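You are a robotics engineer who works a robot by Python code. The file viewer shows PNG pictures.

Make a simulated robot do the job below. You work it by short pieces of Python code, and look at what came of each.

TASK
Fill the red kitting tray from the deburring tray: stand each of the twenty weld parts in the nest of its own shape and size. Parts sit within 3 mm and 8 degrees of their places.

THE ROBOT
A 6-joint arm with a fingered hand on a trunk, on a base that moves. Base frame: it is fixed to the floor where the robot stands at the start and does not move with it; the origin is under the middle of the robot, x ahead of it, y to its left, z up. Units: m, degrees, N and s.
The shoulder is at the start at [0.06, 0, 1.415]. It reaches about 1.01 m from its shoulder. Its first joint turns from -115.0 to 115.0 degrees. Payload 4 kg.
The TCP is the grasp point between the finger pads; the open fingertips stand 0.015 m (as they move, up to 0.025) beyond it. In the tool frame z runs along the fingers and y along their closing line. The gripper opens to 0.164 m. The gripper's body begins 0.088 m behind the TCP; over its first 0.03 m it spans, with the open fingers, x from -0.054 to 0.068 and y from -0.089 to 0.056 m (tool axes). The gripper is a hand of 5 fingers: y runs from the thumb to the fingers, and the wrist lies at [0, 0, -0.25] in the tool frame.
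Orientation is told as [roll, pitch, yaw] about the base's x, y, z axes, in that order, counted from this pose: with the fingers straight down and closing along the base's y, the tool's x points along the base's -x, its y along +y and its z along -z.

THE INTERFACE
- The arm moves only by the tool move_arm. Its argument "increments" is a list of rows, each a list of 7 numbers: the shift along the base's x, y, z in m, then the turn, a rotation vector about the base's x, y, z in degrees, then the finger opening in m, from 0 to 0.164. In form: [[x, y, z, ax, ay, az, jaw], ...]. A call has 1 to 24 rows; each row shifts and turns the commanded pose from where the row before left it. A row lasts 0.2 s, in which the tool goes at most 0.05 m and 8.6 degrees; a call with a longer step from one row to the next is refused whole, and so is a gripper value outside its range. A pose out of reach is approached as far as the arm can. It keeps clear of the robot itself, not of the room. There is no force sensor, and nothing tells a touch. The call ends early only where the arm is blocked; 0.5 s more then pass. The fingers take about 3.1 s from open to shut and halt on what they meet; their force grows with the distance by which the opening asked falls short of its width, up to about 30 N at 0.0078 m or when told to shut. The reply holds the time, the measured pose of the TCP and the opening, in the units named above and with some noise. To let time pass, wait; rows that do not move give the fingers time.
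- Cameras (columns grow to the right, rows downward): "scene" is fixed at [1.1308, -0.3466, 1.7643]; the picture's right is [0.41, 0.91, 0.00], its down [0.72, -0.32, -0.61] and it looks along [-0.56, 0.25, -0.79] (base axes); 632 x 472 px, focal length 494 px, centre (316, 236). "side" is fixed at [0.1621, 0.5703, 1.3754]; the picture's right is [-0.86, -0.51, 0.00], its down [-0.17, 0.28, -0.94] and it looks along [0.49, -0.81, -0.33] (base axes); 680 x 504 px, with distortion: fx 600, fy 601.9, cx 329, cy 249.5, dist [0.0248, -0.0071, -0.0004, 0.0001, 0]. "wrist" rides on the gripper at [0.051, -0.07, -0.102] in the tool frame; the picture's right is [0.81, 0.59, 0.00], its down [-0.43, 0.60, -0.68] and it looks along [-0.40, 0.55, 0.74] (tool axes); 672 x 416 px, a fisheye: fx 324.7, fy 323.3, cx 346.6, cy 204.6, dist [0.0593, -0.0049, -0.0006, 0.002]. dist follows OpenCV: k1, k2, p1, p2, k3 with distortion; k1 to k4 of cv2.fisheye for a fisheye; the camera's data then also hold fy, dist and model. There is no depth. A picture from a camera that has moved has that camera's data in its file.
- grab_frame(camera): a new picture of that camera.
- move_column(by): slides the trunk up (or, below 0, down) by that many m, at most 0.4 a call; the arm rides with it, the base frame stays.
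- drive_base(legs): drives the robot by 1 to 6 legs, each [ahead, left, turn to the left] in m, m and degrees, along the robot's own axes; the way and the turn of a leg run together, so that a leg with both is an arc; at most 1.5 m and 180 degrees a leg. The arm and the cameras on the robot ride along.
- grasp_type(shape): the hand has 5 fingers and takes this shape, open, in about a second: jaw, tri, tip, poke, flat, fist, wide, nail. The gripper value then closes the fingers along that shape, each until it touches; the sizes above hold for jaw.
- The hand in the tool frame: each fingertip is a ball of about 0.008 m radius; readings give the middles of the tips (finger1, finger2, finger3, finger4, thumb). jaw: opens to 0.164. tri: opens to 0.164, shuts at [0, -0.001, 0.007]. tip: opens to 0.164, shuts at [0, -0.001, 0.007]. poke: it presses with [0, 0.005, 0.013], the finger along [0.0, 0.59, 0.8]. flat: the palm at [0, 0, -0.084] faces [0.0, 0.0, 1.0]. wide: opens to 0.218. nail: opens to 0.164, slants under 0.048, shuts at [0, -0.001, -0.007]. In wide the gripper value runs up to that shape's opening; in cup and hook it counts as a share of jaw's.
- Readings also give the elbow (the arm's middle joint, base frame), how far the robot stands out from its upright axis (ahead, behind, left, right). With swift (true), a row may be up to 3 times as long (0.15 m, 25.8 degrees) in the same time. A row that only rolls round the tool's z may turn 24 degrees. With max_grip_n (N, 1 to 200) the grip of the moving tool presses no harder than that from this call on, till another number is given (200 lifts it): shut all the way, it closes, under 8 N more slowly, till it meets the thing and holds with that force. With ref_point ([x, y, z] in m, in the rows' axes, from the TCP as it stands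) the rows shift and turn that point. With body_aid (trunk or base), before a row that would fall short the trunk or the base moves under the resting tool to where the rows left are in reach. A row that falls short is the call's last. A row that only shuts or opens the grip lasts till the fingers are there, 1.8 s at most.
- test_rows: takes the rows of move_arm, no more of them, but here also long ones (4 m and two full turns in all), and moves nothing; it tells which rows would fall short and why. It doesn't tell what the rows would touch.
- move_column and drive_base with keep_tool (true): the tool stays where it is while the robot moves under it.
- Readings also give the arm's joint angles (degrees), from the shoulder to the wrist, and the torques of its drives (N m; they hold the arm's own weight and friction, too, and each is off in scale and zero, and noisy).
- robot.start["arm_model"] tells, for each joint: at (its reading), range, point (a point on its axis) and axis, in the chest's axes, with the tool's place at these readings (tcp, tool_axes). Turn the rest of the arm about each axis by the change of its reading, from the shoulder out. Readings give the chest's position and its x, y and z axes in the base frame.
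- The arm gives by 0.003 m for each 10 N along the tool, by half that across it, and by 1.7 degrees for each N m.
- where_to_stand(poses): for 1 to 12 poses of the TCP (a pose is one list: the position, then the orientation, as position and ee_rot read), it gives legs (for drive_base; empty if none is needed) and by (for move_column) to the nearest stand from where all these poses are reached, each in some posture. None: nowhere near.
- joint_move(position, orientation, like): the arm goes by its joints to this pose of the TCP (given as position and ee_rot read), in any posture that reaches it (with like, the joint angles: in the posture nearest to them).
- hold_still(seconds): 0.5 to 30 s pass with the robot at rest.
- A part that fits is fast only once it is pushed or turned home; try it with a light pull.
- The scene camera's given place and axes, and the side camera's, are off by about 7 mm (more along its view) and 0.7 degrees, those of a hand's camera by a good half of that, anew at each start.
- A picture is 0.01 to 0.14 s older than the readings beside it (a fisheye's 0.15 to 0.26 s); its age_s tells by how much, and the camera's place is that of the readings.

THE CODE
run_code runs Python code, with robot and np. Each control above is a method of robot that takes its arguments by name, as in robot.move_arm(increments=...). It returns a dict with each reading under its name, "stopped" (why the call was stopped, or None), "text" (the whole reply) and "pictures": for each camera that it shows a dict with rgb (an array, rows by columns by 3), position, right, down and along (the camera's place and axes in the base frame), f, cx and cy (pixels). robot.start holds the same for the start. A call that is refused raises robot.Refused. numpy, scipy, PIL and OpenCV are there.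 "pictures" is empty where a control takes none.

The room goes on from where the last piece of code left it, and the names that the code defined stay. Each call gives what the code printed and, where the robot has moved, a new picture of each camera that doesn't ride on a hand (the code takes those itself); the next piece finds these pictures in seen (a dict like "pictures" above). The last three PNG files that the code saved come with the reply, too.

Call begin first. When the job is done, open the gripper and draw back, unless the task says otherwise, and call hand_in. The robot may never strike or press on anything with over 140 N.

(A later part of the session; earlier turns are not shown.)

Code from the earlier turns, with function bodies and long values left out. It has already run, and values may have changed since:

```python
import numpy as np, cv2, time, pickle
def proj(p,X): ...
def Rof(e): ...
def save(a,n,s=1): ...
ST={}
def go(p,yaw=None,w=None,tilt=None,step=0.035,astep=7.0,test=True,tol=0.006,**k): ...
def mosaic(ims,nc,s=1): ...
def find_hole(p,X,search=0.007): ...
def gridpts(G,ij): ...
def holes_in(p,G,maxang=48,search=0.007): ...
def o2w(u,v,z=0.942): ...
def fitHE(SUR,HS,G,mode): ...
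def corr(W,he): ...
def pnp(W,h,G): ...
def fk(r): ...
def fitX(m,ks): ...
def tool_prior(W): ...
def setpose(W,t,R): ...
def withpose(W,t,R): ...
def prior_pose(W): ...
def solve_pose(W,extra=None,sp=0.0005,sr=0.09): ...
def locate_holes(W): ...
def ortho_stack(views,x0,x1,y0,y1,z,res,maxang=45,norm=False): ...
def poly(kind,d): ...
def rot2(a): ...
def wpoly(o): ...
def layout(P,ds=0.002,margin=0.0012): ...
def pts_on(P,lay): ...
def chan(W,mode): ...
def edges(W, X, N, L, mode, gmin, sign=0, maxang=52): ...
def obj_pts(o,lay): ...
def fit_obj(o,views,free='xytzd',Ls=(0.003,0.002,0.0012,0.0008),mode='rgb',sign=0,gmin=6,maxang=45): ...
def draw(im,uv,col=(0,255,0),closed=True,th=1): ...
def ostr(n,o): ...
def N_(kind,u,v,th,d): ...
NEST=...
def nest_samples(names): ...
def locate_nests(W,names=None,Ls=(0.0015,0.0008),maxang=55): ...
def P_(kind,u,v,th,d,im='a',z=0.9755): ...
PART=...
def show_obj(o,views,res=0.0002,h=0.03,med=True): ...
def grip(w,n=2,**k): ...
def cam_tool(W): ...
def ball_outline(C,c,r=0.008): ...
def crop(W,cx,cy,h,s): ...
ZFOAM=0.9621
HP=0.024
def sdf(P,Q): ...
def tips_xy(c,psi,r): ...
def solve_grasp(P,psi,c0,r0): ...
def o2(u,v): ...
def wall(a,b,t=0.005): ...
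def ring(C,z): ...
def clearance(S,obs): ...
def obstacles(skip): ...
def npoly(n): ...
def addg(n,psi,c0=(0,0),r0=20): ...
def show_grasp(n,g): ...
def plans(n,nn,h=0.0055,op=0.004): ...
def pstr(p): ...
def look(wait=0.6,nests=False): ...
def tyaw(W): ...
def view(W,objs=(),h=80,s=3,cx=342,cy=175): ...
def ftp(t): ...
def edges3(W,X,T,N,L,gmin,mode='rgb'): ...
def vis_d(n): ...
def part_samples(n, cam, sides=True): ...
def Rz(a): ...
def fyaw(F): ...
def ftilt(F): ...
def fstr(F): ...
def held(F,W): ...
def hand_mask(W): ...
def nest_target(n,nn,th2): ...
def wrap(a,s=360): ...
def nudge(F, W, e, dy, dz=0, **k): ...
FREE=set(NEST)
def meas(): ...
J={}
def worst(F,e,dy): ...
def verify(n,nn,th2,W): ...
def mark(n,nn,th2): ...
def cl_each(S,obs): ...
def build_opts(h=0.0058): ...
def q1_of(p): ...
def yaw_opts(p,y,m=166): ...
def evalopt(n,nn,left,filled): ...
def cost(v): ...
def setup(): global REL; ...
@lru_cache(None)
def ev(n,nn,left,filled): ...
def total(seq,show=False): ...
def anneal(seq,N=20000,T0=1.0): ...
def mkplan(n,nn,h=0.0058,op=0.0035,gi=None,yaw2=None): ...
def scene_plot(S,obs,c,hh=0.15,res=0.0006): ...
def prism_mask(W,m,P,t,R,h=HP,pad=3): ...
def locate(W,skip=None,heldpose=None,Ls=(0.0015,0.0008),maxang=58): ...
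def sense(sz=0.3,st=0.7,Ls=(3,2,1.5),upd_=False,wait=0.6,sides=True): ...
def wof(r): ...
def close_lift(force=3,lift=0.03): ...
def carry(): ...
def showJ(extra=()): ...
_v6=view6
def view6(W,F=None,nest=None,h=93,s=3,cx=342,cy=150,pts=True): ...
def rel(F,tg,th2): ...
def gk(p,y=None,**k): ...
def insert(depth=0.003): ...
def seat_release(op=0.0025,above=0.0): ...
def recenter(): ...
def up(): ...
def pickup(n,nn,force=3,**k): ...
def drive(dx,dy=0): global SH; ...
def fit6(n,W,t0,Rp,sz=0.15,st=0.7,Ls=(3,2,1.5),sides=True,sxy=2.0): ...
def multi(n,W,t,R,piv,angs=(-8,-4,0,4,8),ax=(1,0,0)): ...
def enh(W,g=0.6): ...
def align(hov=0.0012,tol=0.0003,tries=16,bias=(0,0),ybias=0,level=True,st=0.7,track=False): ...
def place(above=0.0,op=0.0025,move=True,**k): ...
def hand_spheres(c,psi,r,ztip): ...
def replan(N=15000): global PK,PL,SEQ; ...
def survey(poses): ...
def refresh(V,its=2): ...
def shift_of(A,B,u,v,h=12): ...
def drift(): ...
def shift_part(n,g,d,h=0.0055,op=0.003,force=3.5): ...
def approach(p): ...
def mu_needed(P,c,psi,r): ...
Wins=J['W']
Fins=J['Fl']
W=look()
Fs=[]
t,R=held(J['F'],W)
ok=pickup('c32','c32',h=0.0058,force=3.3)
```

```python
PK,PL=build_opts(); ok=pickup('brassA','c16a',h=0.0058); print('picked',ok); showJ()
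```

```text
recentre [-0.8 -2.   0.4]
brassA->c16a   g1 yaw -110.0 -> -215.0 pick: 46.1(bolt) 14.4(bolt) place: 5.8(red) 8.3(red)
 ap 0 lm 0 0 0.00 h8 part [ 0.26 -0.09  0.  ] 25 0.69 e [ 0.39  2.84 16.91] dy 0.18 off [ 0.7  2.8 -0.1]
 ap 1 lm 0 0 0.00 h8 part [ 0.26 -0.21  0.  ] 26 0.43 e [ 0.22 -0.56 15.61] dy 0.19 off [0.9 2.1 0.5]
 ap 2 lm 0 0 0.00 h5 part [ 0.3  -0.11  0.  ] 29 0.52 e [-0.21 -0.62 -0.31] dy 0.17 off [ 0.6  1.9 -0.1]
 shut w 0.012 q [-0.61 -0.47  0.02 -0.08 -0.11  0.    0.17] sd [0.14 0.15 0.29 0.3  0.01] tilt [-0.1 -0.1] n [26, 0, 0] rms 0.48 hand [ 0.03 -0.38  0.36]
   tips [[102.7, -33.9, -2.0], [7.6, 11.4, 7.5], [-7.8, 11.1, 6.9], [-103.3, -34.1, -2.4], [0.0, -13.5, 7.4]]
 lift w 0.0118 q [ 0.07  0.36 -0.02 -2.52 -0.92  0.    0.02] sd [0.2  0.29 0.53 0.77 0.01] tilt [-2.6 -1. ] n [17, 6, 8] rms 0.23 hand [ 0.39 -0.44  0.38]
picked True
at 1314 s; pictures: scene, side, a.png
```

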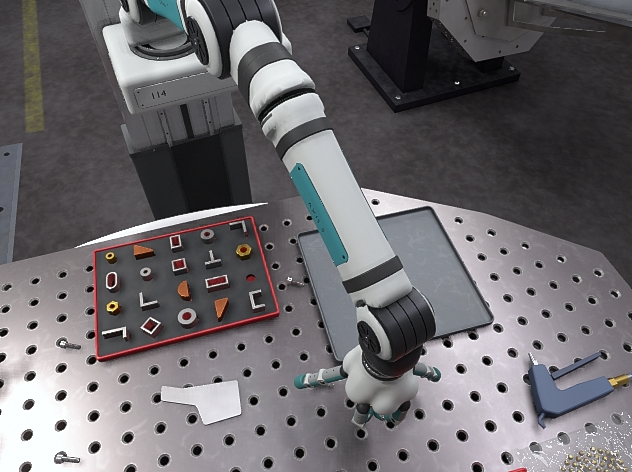

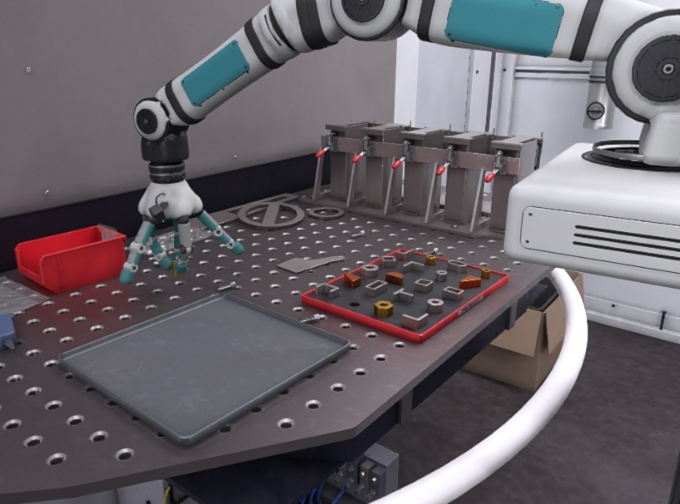

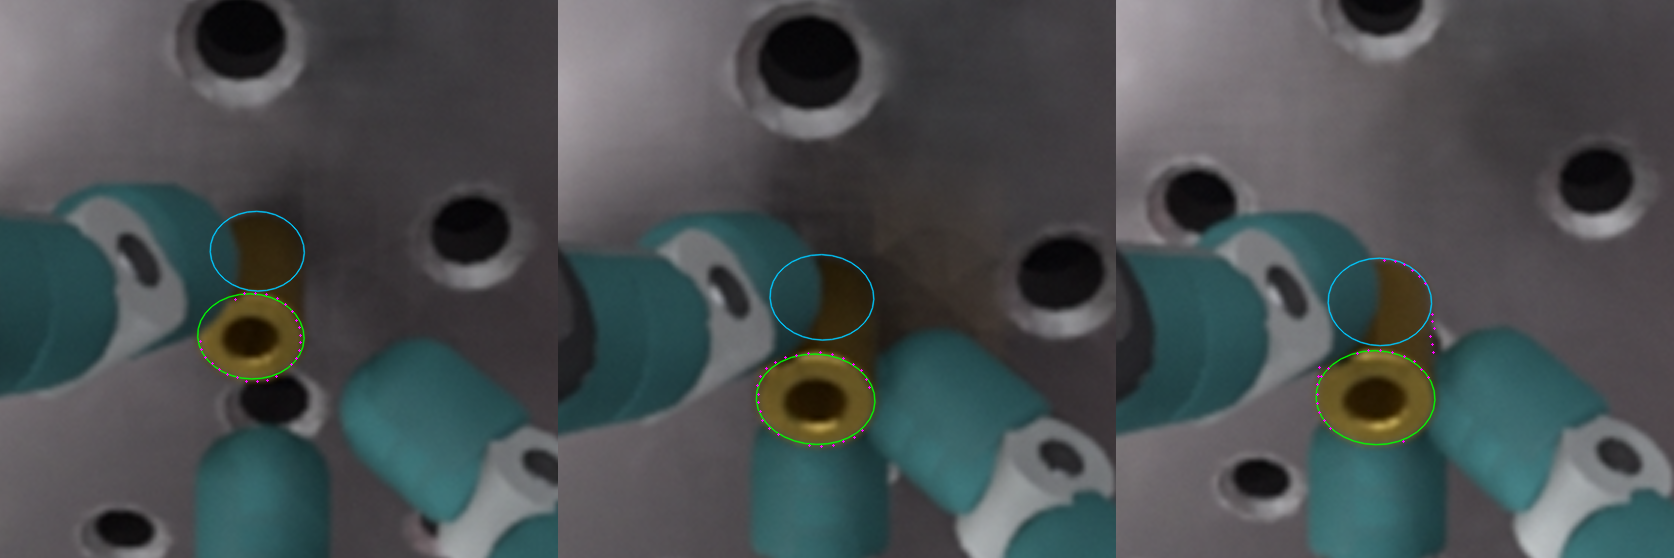

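```python
print(place()); showJ()
```

```text
al 0 lm 0 110 0.45 h1 e [-0.51  0.28  4.94] dy 0.00 worst 0.58 tilt [-0.5  2.3] [20, 3, 8] 0.52 [-0.02  0.99  0.44]
 al 1 lm 0 107 0.41 h2 e [0.25 0.85 1.6 ] dy 0.00 worst 0.88 tilt [-0.4 -0.1] [20, 5, 6] 0.40 [-0.34  0.73  0.35]
 al 2 lm 0 106 0.43 h2 e [-0.16  0.43  0.92] dy 0.00 worst 0.46 tilt [-0.4 -0. ] [20, 6, 4] 0.59 [-0.1   0.66  0.36]
 al 3 lm 0 107 0.45 h2 e [-0.57  0.11  1.22] dy 0.00 worst 0.58 tilt [-0.4 -0.1] [20, 6, 5] 0.53 [-0.09  0.63  0.36]
 al 4 lm 0 106 0.47 h2 e [-0.06  0.36  1.53] dy 0.00 worst 0.36 tilt [-0.4 -0.1] [20, 6, 6] 0.50 [-0.09  0.64  0.36]
 al 5 lm 0 107 0.45 h2 e [0.1  0.1  1.22] dy 0.00 worst 0.14 tilt [-0.4 -0. ] [20, 5, 5] 0.46 [-0.08  0.65  0.37]
 ins e [ 0.36 -0.09 -1.58] dy 0.00 tilt [-0.2 -1.3] shift in hand [-0.54  0.55 -0.65] px [-0.3  2.5] [18, 0, 0] 0.30
BLOCKED
False
at 1331 s; pictures: scene, side, a.png
```

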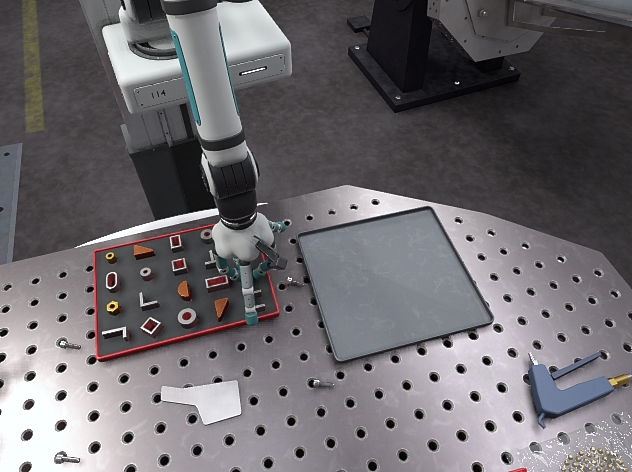

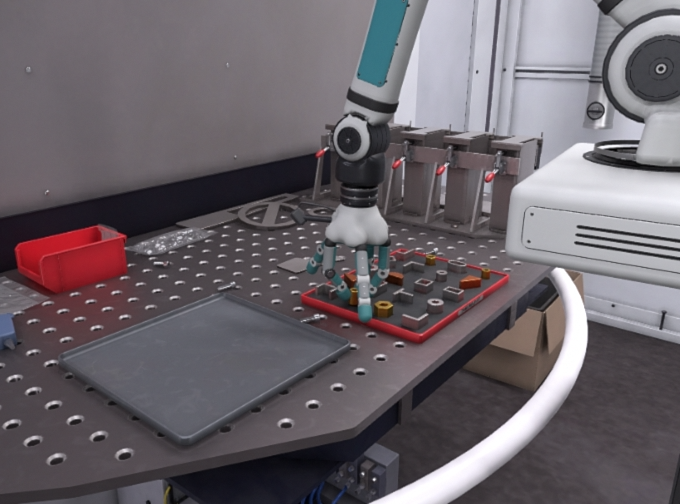

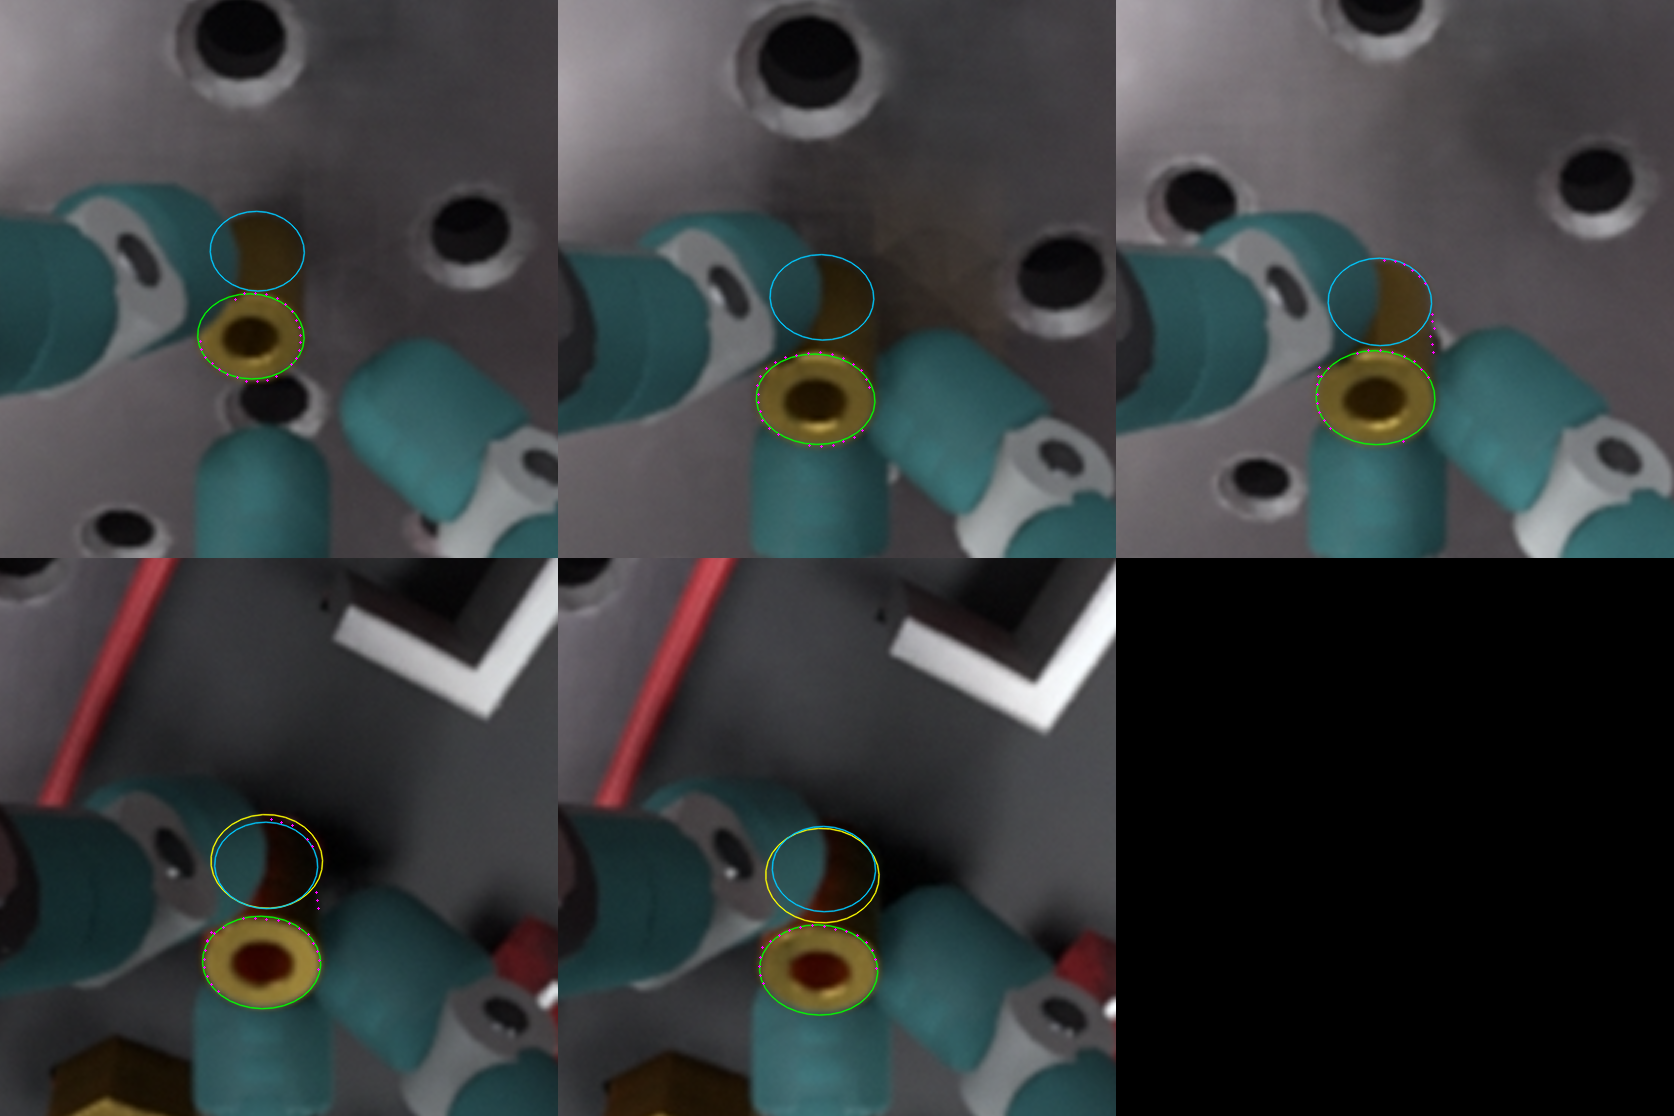

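```python
import inspect,glob
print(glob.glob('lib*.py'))
import re
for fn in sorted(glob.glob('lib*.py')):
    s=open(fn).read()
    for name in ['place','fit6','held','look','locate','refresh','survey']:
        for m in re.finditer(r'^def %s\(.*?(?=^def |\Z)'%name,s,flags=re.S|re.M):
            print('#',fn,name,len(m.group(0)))
W=look()
from PIL import Image
print(W.keys())
```

```text
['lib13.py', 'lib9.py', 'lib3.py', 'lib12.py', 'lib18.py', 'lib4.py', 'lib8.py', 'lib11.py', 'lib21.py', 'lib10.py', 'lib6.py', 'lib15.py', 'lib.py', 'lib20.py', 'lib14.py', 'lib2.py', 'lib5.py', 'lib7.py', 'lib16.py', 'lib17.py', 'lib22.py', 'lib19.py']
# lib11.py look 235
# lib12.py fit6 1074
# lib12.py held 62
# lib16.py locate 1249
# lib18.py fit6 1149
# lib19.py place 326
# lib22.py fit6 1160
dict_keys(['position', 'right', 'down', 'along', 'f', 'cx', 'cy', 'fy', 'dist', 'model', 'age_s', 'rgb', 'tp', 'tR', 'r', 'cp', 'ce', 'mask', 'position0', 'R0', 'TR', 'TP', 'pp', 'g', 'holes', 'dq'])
at 1331 s; pictures: scene, side
```

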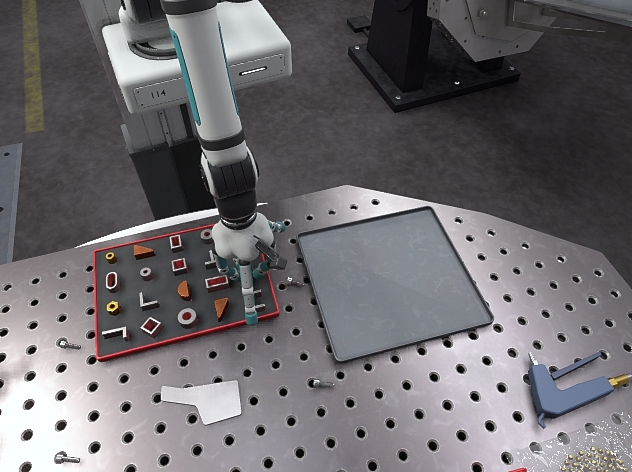

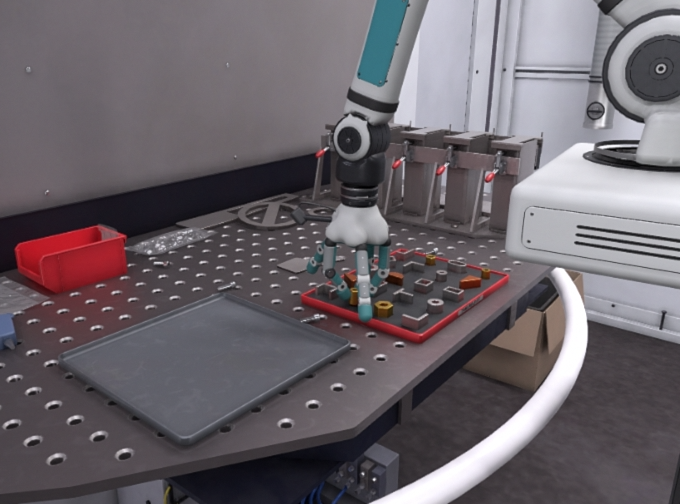

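```python
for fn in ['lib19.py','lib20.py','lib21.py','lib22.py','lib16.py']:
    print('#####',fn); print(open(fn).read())
im=Image.fromarray(W['rgb']).resize((1344,832),Image.BICUBIC); im.save('w.png')
print({k:(v if not isinstance(v,(dict,list)) else type(v)) for k,v in J.items()})
```

```text
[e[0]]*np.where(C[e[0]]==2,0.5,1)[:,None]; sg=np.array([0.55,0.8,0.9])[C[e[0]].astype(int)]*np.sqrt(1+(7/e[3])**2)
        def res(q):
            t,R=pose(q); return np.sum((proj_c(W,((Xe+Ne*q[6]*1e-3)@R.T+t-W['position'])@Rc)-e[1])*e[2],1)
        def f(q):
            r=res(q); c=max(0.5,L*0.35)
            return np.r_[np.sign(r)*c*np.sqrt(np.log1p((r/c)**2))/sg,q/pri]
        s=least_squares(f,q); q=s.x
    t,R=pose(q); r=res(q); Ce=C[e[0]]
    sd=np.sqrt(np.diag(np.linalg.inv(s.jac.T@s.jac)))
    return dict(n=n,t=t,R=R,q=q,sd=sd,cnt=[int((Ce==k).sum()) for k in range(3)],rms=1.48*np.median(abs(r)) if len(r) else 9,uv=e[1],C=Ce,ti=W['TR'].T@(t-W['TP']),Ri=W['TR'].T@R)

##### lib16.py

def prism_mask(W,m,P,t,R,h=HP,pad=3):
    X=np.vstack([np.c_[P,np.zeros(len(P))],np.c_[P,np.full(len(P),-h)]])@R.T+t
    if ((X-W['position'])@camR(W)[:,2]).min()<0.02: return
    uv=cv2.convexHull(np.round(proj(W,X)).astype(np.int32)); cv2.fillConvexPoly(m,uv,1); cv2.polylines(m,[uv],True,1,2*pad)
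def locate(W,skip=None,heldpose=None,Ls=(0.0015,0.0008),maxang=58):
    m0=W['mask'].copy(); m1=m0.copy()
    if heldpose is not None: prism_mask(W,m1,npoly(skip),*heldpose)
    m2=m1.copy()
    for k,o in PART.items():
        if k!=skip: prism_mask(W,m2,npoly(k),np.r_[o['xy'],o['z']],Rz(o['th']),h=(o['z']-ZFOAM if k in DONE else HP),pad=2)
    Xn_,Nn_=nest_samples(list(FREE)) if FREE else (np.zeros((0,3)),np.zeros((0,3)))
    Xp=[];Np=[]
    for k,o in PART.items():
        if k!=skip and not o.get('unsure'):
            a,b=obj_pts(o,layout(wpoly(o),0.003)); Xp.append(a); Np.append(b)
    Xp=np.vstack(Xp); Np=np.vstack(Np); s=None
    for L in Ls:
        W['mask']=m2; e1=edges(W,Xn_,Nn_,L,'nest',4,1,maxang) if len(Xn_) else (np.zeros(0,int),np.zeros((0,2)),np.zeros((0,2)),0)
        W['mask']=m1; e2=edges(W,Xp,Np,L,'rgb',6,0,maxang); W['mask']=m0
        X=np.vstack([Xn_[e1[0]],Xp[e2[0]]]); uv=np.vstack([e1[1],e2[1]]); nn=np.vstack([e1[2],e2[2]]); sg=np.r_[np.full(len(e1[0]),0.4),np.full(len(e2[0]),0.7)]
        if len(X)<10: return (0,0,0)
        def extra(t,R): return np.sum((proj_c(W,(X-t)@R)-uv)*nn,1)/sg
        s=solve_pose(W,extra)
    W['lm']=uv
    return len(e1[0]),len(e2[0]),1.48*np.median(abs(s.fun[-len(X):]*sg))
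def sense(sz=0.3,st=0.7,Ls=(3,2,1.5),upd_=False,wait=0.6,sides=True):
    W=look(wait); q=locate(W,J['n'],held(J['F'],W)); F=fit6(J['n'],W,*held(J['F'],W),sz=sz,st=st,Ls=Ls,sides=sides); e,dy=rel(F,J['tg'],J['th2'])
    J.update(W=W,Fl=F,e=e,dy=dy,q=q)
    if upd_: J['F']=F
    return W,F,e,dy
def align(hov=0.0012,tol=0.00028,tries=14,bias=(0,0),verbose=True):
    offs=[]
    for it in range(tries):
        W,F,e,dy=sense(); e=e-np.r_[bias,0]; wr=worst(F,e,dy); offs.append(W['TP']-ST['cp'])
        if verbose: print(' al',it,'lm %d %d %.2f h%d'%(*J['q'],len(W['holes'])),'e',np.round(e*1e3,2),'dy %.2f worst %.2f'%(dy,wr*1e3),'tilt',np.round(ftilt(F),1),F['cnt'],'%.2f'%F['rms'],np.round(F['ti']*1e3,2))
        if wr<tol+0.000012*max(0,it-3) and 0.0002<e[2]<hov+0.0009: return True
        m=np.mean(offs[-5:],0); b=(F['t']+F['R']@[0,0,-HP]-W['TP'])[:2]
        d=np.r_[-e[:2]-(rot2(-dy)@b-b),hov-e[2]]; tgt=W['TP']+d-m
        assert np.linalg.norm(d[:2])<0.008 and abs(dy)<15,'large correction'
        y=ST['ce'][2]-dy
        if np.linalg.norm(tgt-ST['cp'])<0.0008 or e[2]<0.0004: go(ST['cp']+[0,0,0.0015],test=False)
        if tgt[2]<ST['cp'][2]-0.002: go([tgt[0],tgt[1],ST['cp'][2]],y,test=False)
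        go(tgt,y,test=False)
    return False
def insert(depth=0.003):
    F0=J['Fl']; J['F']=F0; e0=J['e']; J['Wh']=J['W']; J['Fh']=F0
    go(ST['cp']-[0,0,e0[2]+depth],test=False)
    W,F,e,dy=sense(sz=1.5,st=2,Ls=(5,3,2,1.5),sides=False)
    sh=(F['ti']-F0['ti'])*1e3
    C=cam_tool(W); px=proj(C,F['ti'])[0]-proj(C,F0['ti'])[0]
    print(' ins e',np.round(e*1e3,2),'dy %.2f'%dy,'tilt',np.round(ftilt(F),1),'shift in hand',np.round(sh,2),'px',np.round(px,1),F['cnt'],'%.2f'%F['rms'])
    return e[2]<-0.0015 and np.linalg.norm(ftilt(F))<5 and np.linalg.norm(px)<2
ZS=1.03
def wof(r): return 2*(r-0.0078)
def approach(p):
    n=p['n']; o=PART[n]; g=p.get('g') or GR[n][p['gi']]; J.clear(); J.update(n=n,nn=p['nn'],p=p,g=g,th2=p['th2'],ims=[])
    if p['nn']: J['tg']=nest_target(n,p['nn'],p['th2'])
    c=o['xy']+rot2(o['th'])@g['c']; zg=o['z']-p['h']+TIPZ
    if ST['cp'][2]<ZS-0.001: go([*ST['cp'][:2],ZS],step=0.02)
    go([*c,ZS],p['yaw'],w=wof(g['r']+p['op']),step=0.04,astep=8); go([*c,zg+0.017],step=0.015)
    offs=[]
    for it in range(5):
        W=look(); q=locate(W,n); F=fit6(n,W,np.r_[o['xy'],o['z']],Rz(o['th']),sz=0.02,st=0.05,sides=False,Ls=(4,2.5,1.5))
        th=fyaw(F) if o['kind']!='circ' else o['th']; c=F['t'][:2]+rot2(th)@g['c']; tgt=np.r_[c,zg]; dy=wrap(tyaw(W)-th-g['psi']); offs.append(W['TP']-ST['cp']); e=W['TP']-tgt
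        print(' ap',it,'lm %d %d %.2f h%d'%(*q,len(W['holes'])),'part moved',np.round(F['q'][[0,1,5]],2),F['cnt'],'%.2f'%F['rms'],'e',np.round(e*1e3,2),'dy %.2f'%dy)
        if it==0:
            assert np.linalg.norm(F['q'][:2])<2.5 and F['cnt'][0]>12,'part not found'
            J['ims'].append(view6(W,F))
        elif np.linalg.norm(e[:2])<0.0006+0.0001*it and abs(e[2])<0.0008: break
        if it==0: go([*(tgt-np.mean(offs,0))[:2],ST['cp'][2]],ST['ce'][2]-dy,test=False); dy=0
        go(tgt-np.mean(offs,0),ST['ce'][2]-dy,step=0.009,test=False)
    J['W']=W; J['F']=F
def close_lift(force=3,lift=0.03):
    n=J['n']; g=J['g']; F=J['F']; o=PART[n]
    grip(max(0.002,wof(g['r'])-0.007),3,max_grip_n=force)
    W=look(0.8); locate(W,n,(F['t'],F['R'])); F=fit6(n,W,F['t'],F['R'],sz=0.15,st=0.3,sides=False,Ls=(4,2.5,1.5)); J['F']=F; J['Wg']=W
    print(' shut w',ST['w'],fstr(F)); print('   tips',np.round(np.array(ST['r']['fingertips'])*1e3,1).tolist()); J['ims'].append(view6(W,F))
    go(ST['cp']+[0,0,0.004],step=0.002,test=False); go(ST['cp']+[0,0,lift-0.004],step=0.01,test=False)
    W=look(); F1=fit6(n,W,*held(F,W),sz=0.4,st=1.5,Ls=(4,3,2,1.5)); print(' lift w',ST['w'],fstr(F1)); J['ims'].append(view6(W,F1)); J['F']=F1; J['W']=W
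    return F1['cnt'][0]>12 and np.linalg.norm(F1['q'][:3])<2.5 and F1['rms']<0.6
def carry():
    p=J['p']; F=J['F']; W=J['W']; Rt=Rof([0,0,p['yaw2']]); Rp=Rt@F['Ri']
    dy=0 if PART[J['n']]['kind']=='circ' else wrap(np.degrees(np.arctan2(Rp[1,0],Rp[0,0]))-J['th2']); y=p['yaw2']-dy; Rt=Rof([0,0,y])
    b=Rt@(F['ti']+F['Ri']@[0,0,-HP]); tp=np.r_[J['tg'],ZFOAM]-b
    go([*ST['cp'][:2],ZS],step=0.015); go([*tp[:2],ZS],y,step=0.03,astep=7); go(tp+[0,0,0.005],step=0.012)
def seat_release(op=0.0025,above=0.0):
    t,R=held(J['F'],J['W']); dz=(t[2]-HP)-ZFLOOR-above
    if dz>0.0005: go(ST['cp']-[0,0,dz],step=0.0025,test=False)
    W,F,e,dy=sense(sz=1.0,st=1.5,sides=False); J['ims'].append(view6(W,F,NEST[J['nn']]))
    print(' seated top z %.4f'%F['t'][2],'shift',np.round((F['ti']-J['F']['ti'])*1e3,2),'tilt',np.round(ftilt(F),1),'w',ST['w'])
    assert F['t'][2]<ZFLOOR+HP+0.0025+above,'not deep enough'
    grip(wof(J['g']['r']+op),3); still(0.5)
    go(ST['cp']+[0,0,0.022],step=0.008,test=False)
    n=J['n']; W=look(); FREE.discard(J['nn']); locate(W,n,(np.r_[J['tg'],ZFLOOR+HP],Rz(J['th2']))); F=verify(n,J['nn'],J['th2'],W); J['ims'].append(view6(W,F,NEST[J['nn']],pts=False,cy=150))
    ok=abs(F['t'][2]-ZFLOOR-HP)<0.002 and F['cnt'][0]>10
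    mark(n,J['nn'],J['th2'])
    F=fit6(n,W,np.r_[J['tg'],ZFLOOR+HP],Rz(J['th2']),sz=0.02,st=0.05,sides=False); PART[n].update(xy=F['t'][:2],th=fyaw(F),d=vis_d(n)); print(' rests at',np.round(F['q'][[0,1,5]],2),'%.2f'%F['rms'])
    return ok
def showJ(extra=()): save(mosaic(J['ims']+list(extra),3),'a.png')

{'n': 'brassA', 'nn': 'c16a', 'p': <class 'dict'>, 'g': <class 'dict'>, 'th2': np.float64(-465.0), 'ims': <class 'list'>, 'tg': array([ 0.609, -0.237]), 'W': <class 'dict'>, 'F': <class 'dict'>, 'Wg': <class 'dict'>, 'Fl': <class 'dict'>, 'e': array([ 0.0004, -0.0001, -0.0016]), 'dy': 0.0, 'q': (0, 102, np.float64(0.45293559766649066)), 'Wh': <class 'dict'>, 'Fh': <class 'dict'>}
at 1331 s; pictures: w.png
```

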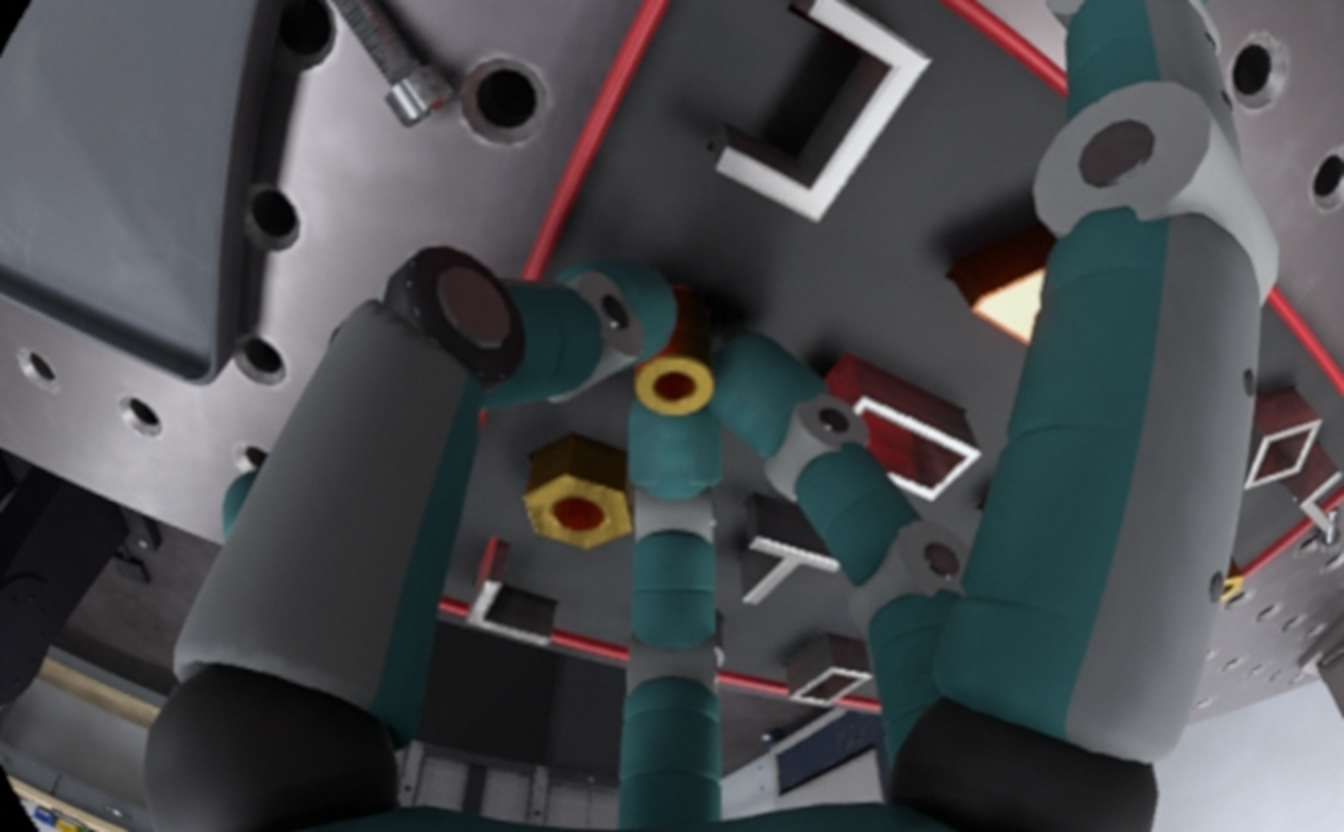

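```python
n='brassA'
gk(np.r_[ST['cp'][:2],1.005]); gk(np.r_[ST['cp'][:2],1.03])
gk(np.array([0.625,-0.13,1.03]))
W=look(0.8); 
F0=J['F']
ims=[]
for st in (1.5,3):
    F1=fit6(n,W,*held(F0,W),sz=0.4,st=st,Ls=(4,3,2,1.5)); print(fstr(F1), np.round(np.degrees(np.arcsin(F1['Ri'][:2,2])),2))
    ims.append(view6(W,F1))
print('hover', np.round(J['Fh']['ti']*1e3,2), np.round(np.degrees(np.arcsin(J['Fh']['Ri'][:2,2])),2))
save(mosaic(ims,2),'a.png')
Image.fromarray(W['rgb']).resize((1344,832),Image.BICUBIC).save('w.png')
```

```text
q [-0.12  0.25 -0.06  0.5  -1.52 -0.   -0.07] sd [0.3  0.12 0.66 0.6  0.01] tilt [ 0.4 -1.6] n [21, 6, 7] rms 0.31 hand [-0.32  0.52  0.43] [ 0.11 -0.35]
q [-0.13  0.23 -0.06  0.79 -1.89 -0.   -0.06] sd [0.3  0.13 0.68 0.61 0.01] tilt [ 0.6 -2. ] n [21, 6, 7] rms 0.23 hand [-0.32  0.53  0.43] [-0.02  0.1 ]
hover [-0.08  0.65  0.37] [ 1.08 -1.63]
at 1335 s; pictures: scene, side, a.png, w.png
```

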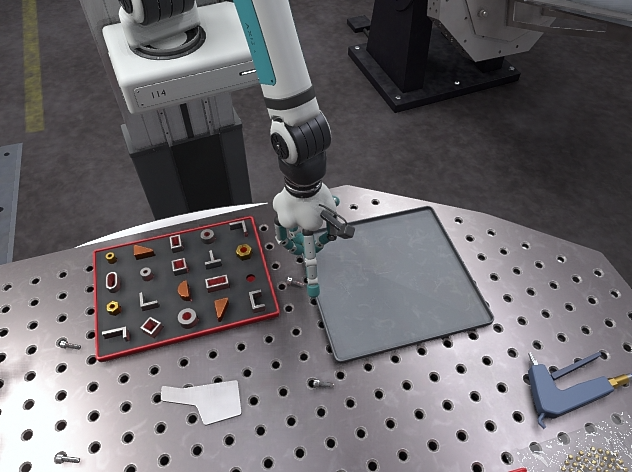

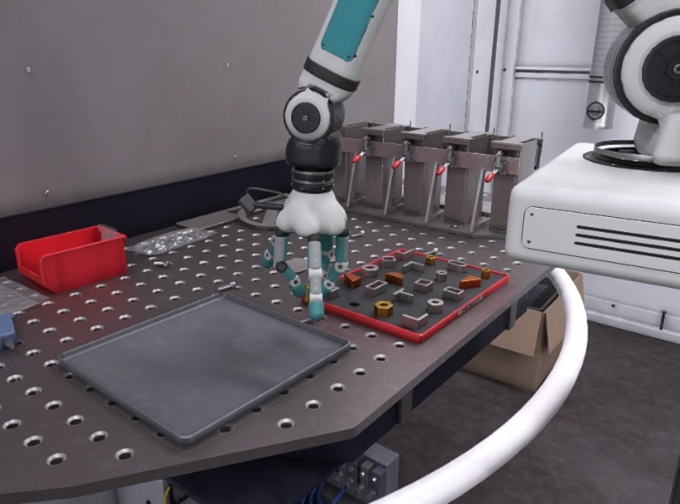

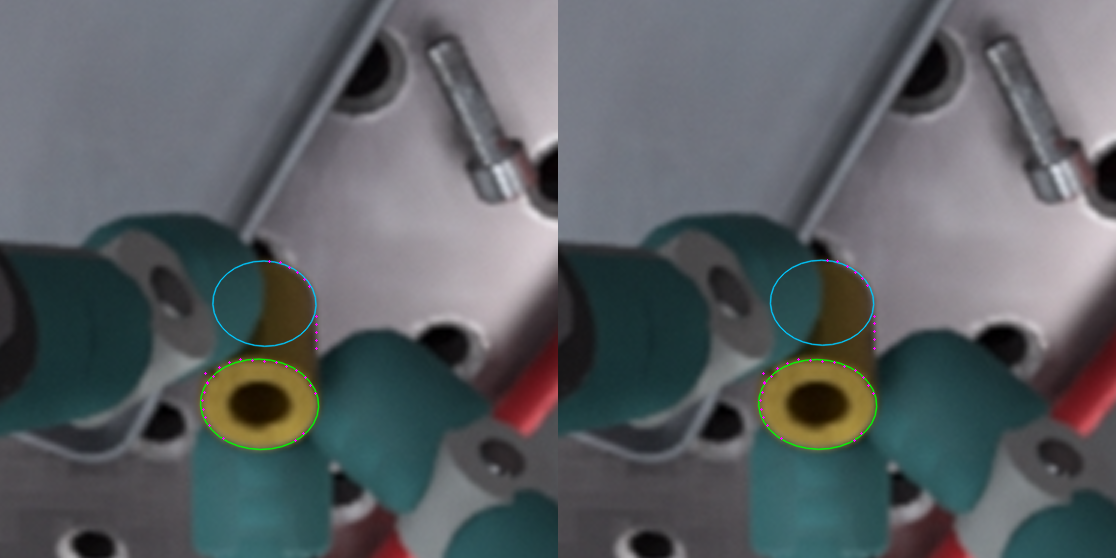

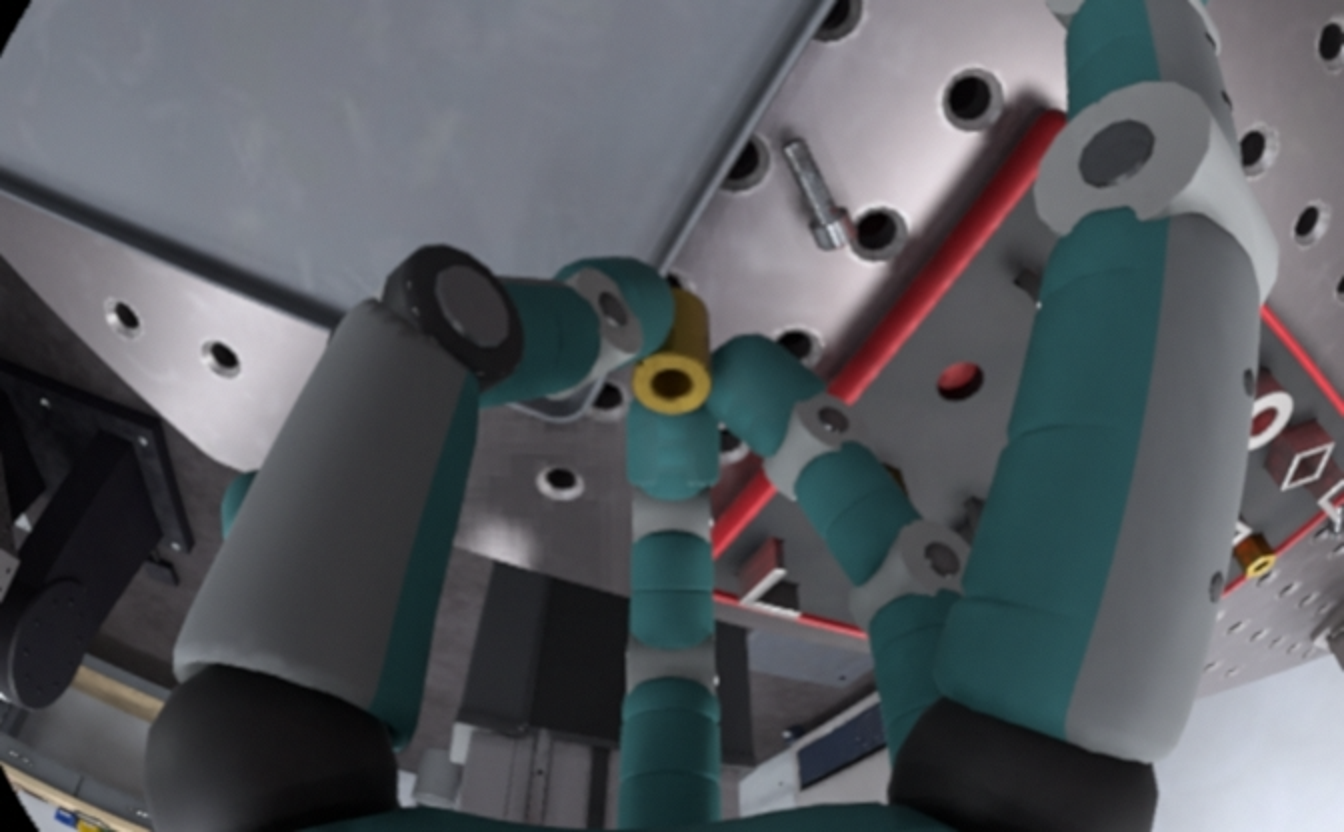

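```python
go([0.625,-0.07,1.03],-215)
W=look(0.8); ims=[]
F1=fit6(n,W,*held(F1,W),sz=0.4,st=3,Ls=(4,3,2,1.5)); print(fstr(F1), np.round(np.degrees(np.arcsin(F1['Ri'][:2,2])),2)); ims.append(view6(W,F1))
J['F']=F1; J['W']=W
print(NEST['c16a'], J['tg'], ST['ce'])
# views of the nest from close by
VV=[]
for d in ([-0.022,0.0],[-0.018,0.018]):
    go([J['tg'][0]+d[0],J['tg'][1]+d[1],1.03],-215)
    go([J['tg'][0]+d[0],J['tg'][1]+d[1],1.015],-215)
    W=look(0.8); FREE.discard('c16a'); q=locate(W,n,held(F1,W)); FREE.add('c16a'); print(q)
    Fx=fit6(n,W,*held(F1,W),sz=0.2,st=0.3,Ls=(3,2,1.5)); print(fstr(Fx))
    ims.append(view6(W,Fx,NEST['c16a'])); VV.append(W)
save(mosaic(ims,3),'a.png')
```

```text
q [-0.2   0.15  0.06 -1.52 -1.23  0.    0.03] sd [0.32 0.13 0.59 0.53 0.01] tilt [-1.3 -1.1] n [17, 8, 7] rms 0.25 hand [-0.58  0.52  0.37] [-1.9  -0.45]
{'kind': 'circ', 'xy': array([ 0.609, -0.237]), 'th': np.float64(0.0), 'd': array([17.0837]), 'z': np.float64(0.9621668224130148), 'n': 246, 'nv': 9, 'rms': np.float64(0.19369677783984268)} [ 0.609 -0.237] [   0.    0. -215.]
(0, 106, np.float64(0.409193280575573))
q [-0.05 -0.82 -0.02  0.12  0.05 -0.   -0.05] sd [0.19 0.11 0.29 0.27 0.01] tilt [-1.4 -0.8] n [21, 8, 6] rms 0.57 hand [-0.15  1.22  0.4 ]
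(0, 111, np.float64(0.3649012110556893))
q [-0.15 -0.61 -0.02  0.11  0.06 -0.   -0.02] sd [0.2  0.14 0.29 0.27 0.01] tilt [-1.5 -0.8] n [19, 8, 6] rms 0.75 hand [-0.36  1.11  0.4 ]
at 1342 s; pictures: scene, side, a.png
```

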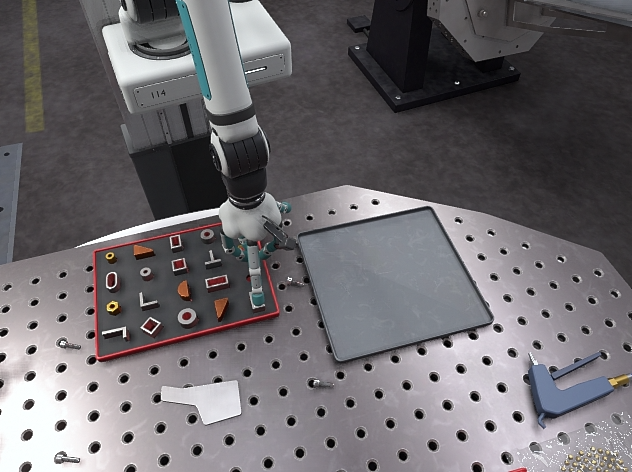

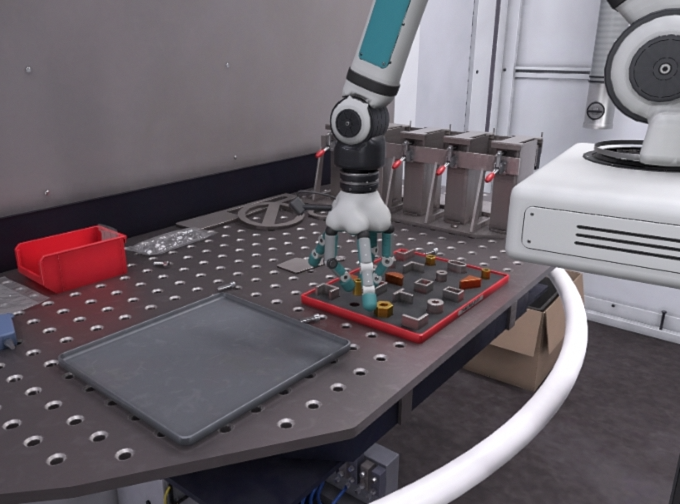

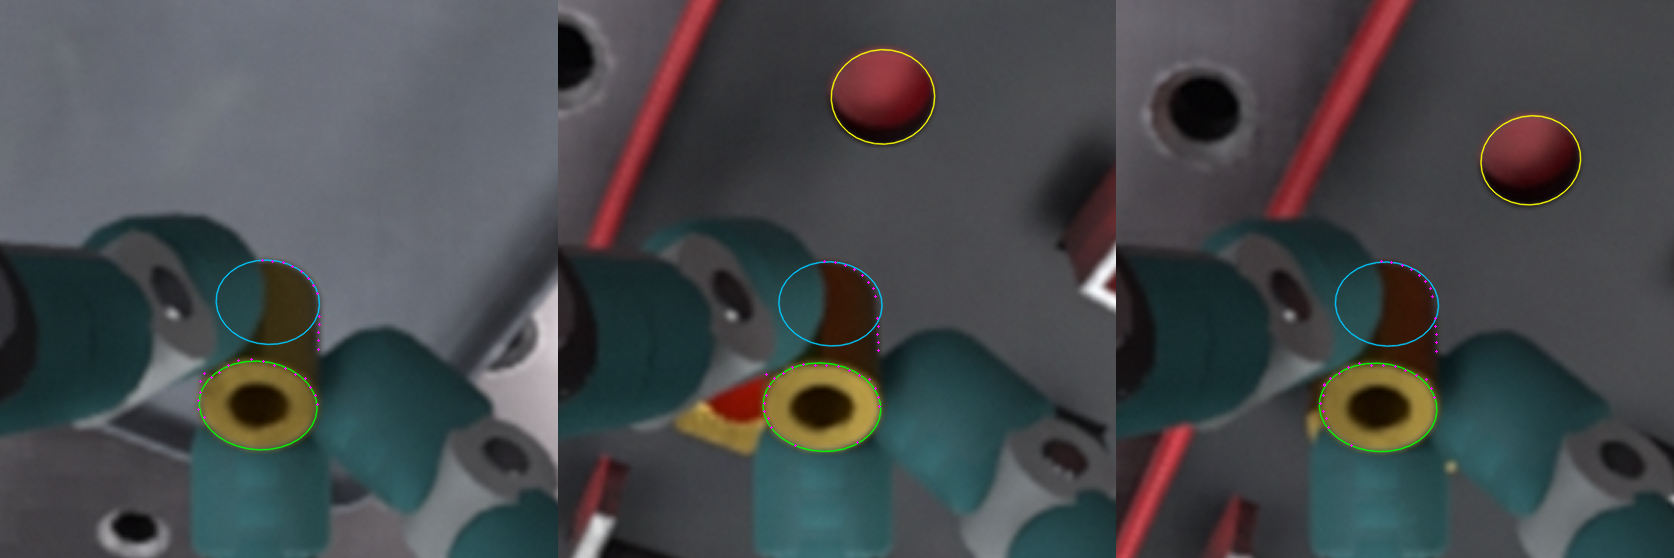

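```python
FS=[]
for i in range(3):
    W=look(0.6); FREE.discard('c16a'); q=locate(W,n,held(F1,W)); FREE.add('c16a'); VV.append(W)
for W in VV:
    Fx=fit6(n,W,*held(F1,W),sz=0.05,st=3,Ls=(3,2,1.5)); FS.append(Fx)
    b=Fx['ti']+Fx['Ri']@[0,0,-HP]
    print(np.round(Fx['ti']*1e3,2),np.round(b*1e3,2),np.round(np.degrees(np.arcsin(Fx['Ri'][:2,2])),2),Fx['cnt'],'%.2f'%Fx['rms'],np.round(Fx['q'][6],2))
print(HP, PART[n]['d'])
def zoom(W,F,s=10,half=32):
    c=proj(W,F['t']+F['R']@[0,0,-HP/2])[0]; x0,y0=int(c[0]-half),int(c[1]-half)
    im=cv2.resize(W['rgb'][y0:y0+2*half,x0:x0+2*half],None,fx=s,fy=s,interpolation=cv2.INTER_CUBIC)
    im=(255*(im/255.)**0.7).astype(np.uint8).copy(); P=npoly(F['n'])
    a=np.linspace(0,2*np.pi,48,endpoint=False); P=0.008*np.c_[np.cos(a),np.sin(a)]
    for h,col in ((0,(0,255,0)),(-HP,(0,200,255))):
        uv=(proj(W,np.c_[P,np.full(len(P),h)]@F['R'].T+F['t'])-[x0,y0]+0.5)*s-0.5
        for u in uv: cv2.circle(im,tuple(np.round(u).astype(int)),1,col,-1)
    return im
save(np.hstack([zoom(VV[0],FS[0]),zoom(VV[-1],FS[-1])]),'a.png')
```

```text
[-0.12  1.21  0.38] [ 0.14  0.75 24.37] [-0.63  1.09] [21, 6, 7] 0.26 -0.05
[-0.3   1.15  0.38] [ 0.11  0.89 24.37] [-0.97  0.62] [19, 8, 6] 0.47 -0.03
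[-0.08  1.12  0.38] [-0.01  0.83 24.37] [-0.18  0.7 ] [21, 6, 8] 0.24 -0.04
[-0.1   1.12  0.38] [-0.    0.82 24.38] [-0.24  0.74] [22, 6, 8] 0.30 -0.03
[-0.1   1.14  0.38] [-0.02  0.78 24.37] [-0.2   0.85] [22, 6, 8] 0.26 -0.04
0.024 [15.7731]
at 1344 s; pictures: scene, side, a.png
```

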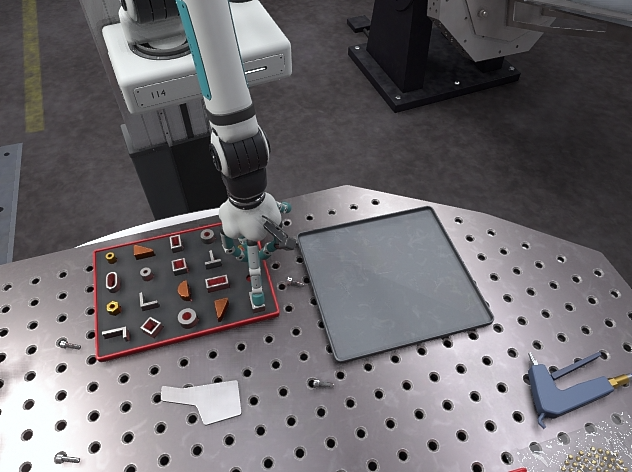

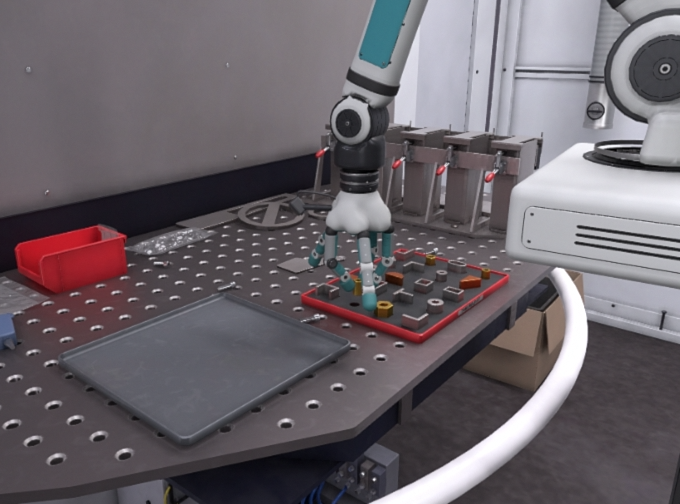

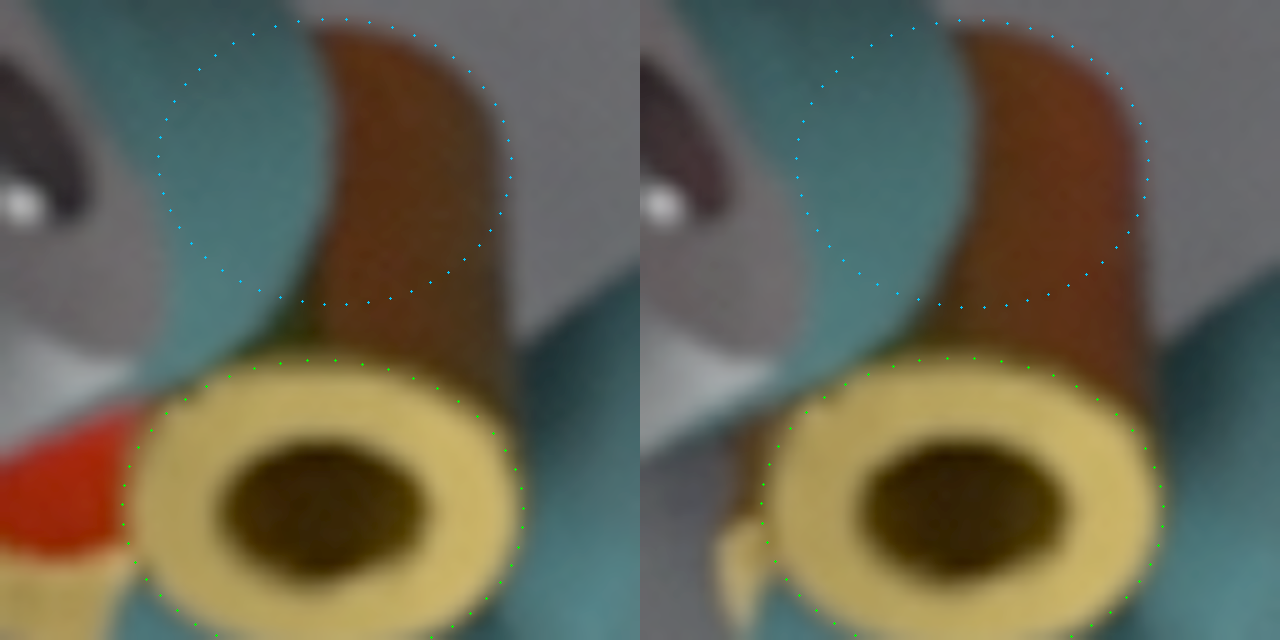

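```python
J['F']=FS[-1]; J['W']=VV[-1]; J['ims']=[]
F=J['F']; Rt=Rof([0,0,-215]); b=Rt@(F['ti']+F['Ri']@[0,0,-HP]); tp=np.r_[J['tg'],ZFOAM]-b
go([*tp[:2],1.015],-215); go(tp+[0,0,0.005],-215,step=0.012)
r=place(move=False,st=0.08,level=False,tol=0.00022); print(r); showJ()
```

```text
al 0 lm 1 102 0.43 h2 e [-0.55  1.59  4.85] dy 0.00 worst 1.67 tilt [ 0.5 -0.2] [24, 7, 8] 0.30 [-0.08  1.18  0.4 ]
 al 1 lm 0 103 0.50 h2 e [ 0.26 -0.59  1.47] dy 0.00 worst 0.64 tilt [ 0.5 -0.2] [22, 5, 5] 0.26 [-0.39  1.36  0.4 ]
 al 2 lm 0 100 0.44 h2 e [0.28 0.21 1.51] dy 0.00 worst 0.35 tilt [ 0.5 -0.2] [20, 6, 5] 0.37 [-0.4   1.38  0.39]
 al 3 lm 0 98 0.46 h2 e [0.98 1.55 1.56] dy 0.00 worst 1.83 tilt [ 0.5 -0.2] [21, 4, 5] 0.60 [-0.59  0.34  0.37]
 al 4 lm 0 102 0.45 h2 e [0.92 0.16 0.67] dy 0.00 worst 0.93 tilt [ 0.5 -0.2] [23, 0, 6] 0.45 [-0.36  0.26  0.38]
 al 5 lm 1 103 0.45 h2 e [-0.1   0.43  1.49] dy 0.00 worst 0.44 tilt [ 0.5 -0.2] [21, 7, 8] 0.19 [-0.25  0.4   0.4 ]
 al 6 lm 3 104 0.42 h2 e [-0.58  0.1   0.72] dy 0.00 worst 0.59 tilt [ 0.5 -0.1] [22, 5, 6] 0.20 [-0.25  0.45  0.4 ]
 al 7 lm 0 98 0.47 h2 e [-0.2   0.72  0.63] dy 0.00 worst 0.75 tilt [ 0.5 -0.2] [19, 6, 9] 0.39 [-0.3   0.22  0.33]
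 al 8 lm 0 100 0.45 h2 e [ 0.42 -0.02  1.51] dy 0.00 worst 0.42 tilt [ 0.5 -0.2] [20, 4, 8] 0.24 [-0.31  0.26  0.35]
 al 9 lm 0 102 0.45 h2 e [ 0.33 -0.11  1.75] dy 0.00 worst 0.35 tilt [ 0.5 -0.2] [20, 5, 5] 0.35 [-0.41  0.8   0.38]
 al 10 lm 1 102 0.47 h2 e [-0.58  0.27  1.54] dy 0.00 worst 0.64 tilt [ 0.5 -0.1] [20, 6, 6] 0.27 [-0.43  0.82  0.38]
 al 11 lm 0 102 0.47 h2 e [-0.08 -0.09  1.78] dy 0.00 worst 0.12 tilt [ 0.5 -0.1] [23, 7, 7] 0.34 [-0.11  0.23  0.41]
 ins e [-0.35 -0.18 -3.06] dy 0.00 tilt [-0.6 -0.1] shift in hand [-0.04 -0.01  0.04] px [-0.1 -0. ] [23, 0, 0] 0.15
 seated top z 0.9776 shift [-0.25  0.02 -0.09] tilt [-0.3  0.8] w 0.012
 check brassA in c16a: off [ 0.36 -0.44 -0.26] dyaw -0.0 tilt [ 1.7 -0.2] [24, 0, 0] 0.24
 rests at [ 0.52 -0.25 -0.  ] 0.31
True
at 1371 s; pictures: scene, side, a.png
```

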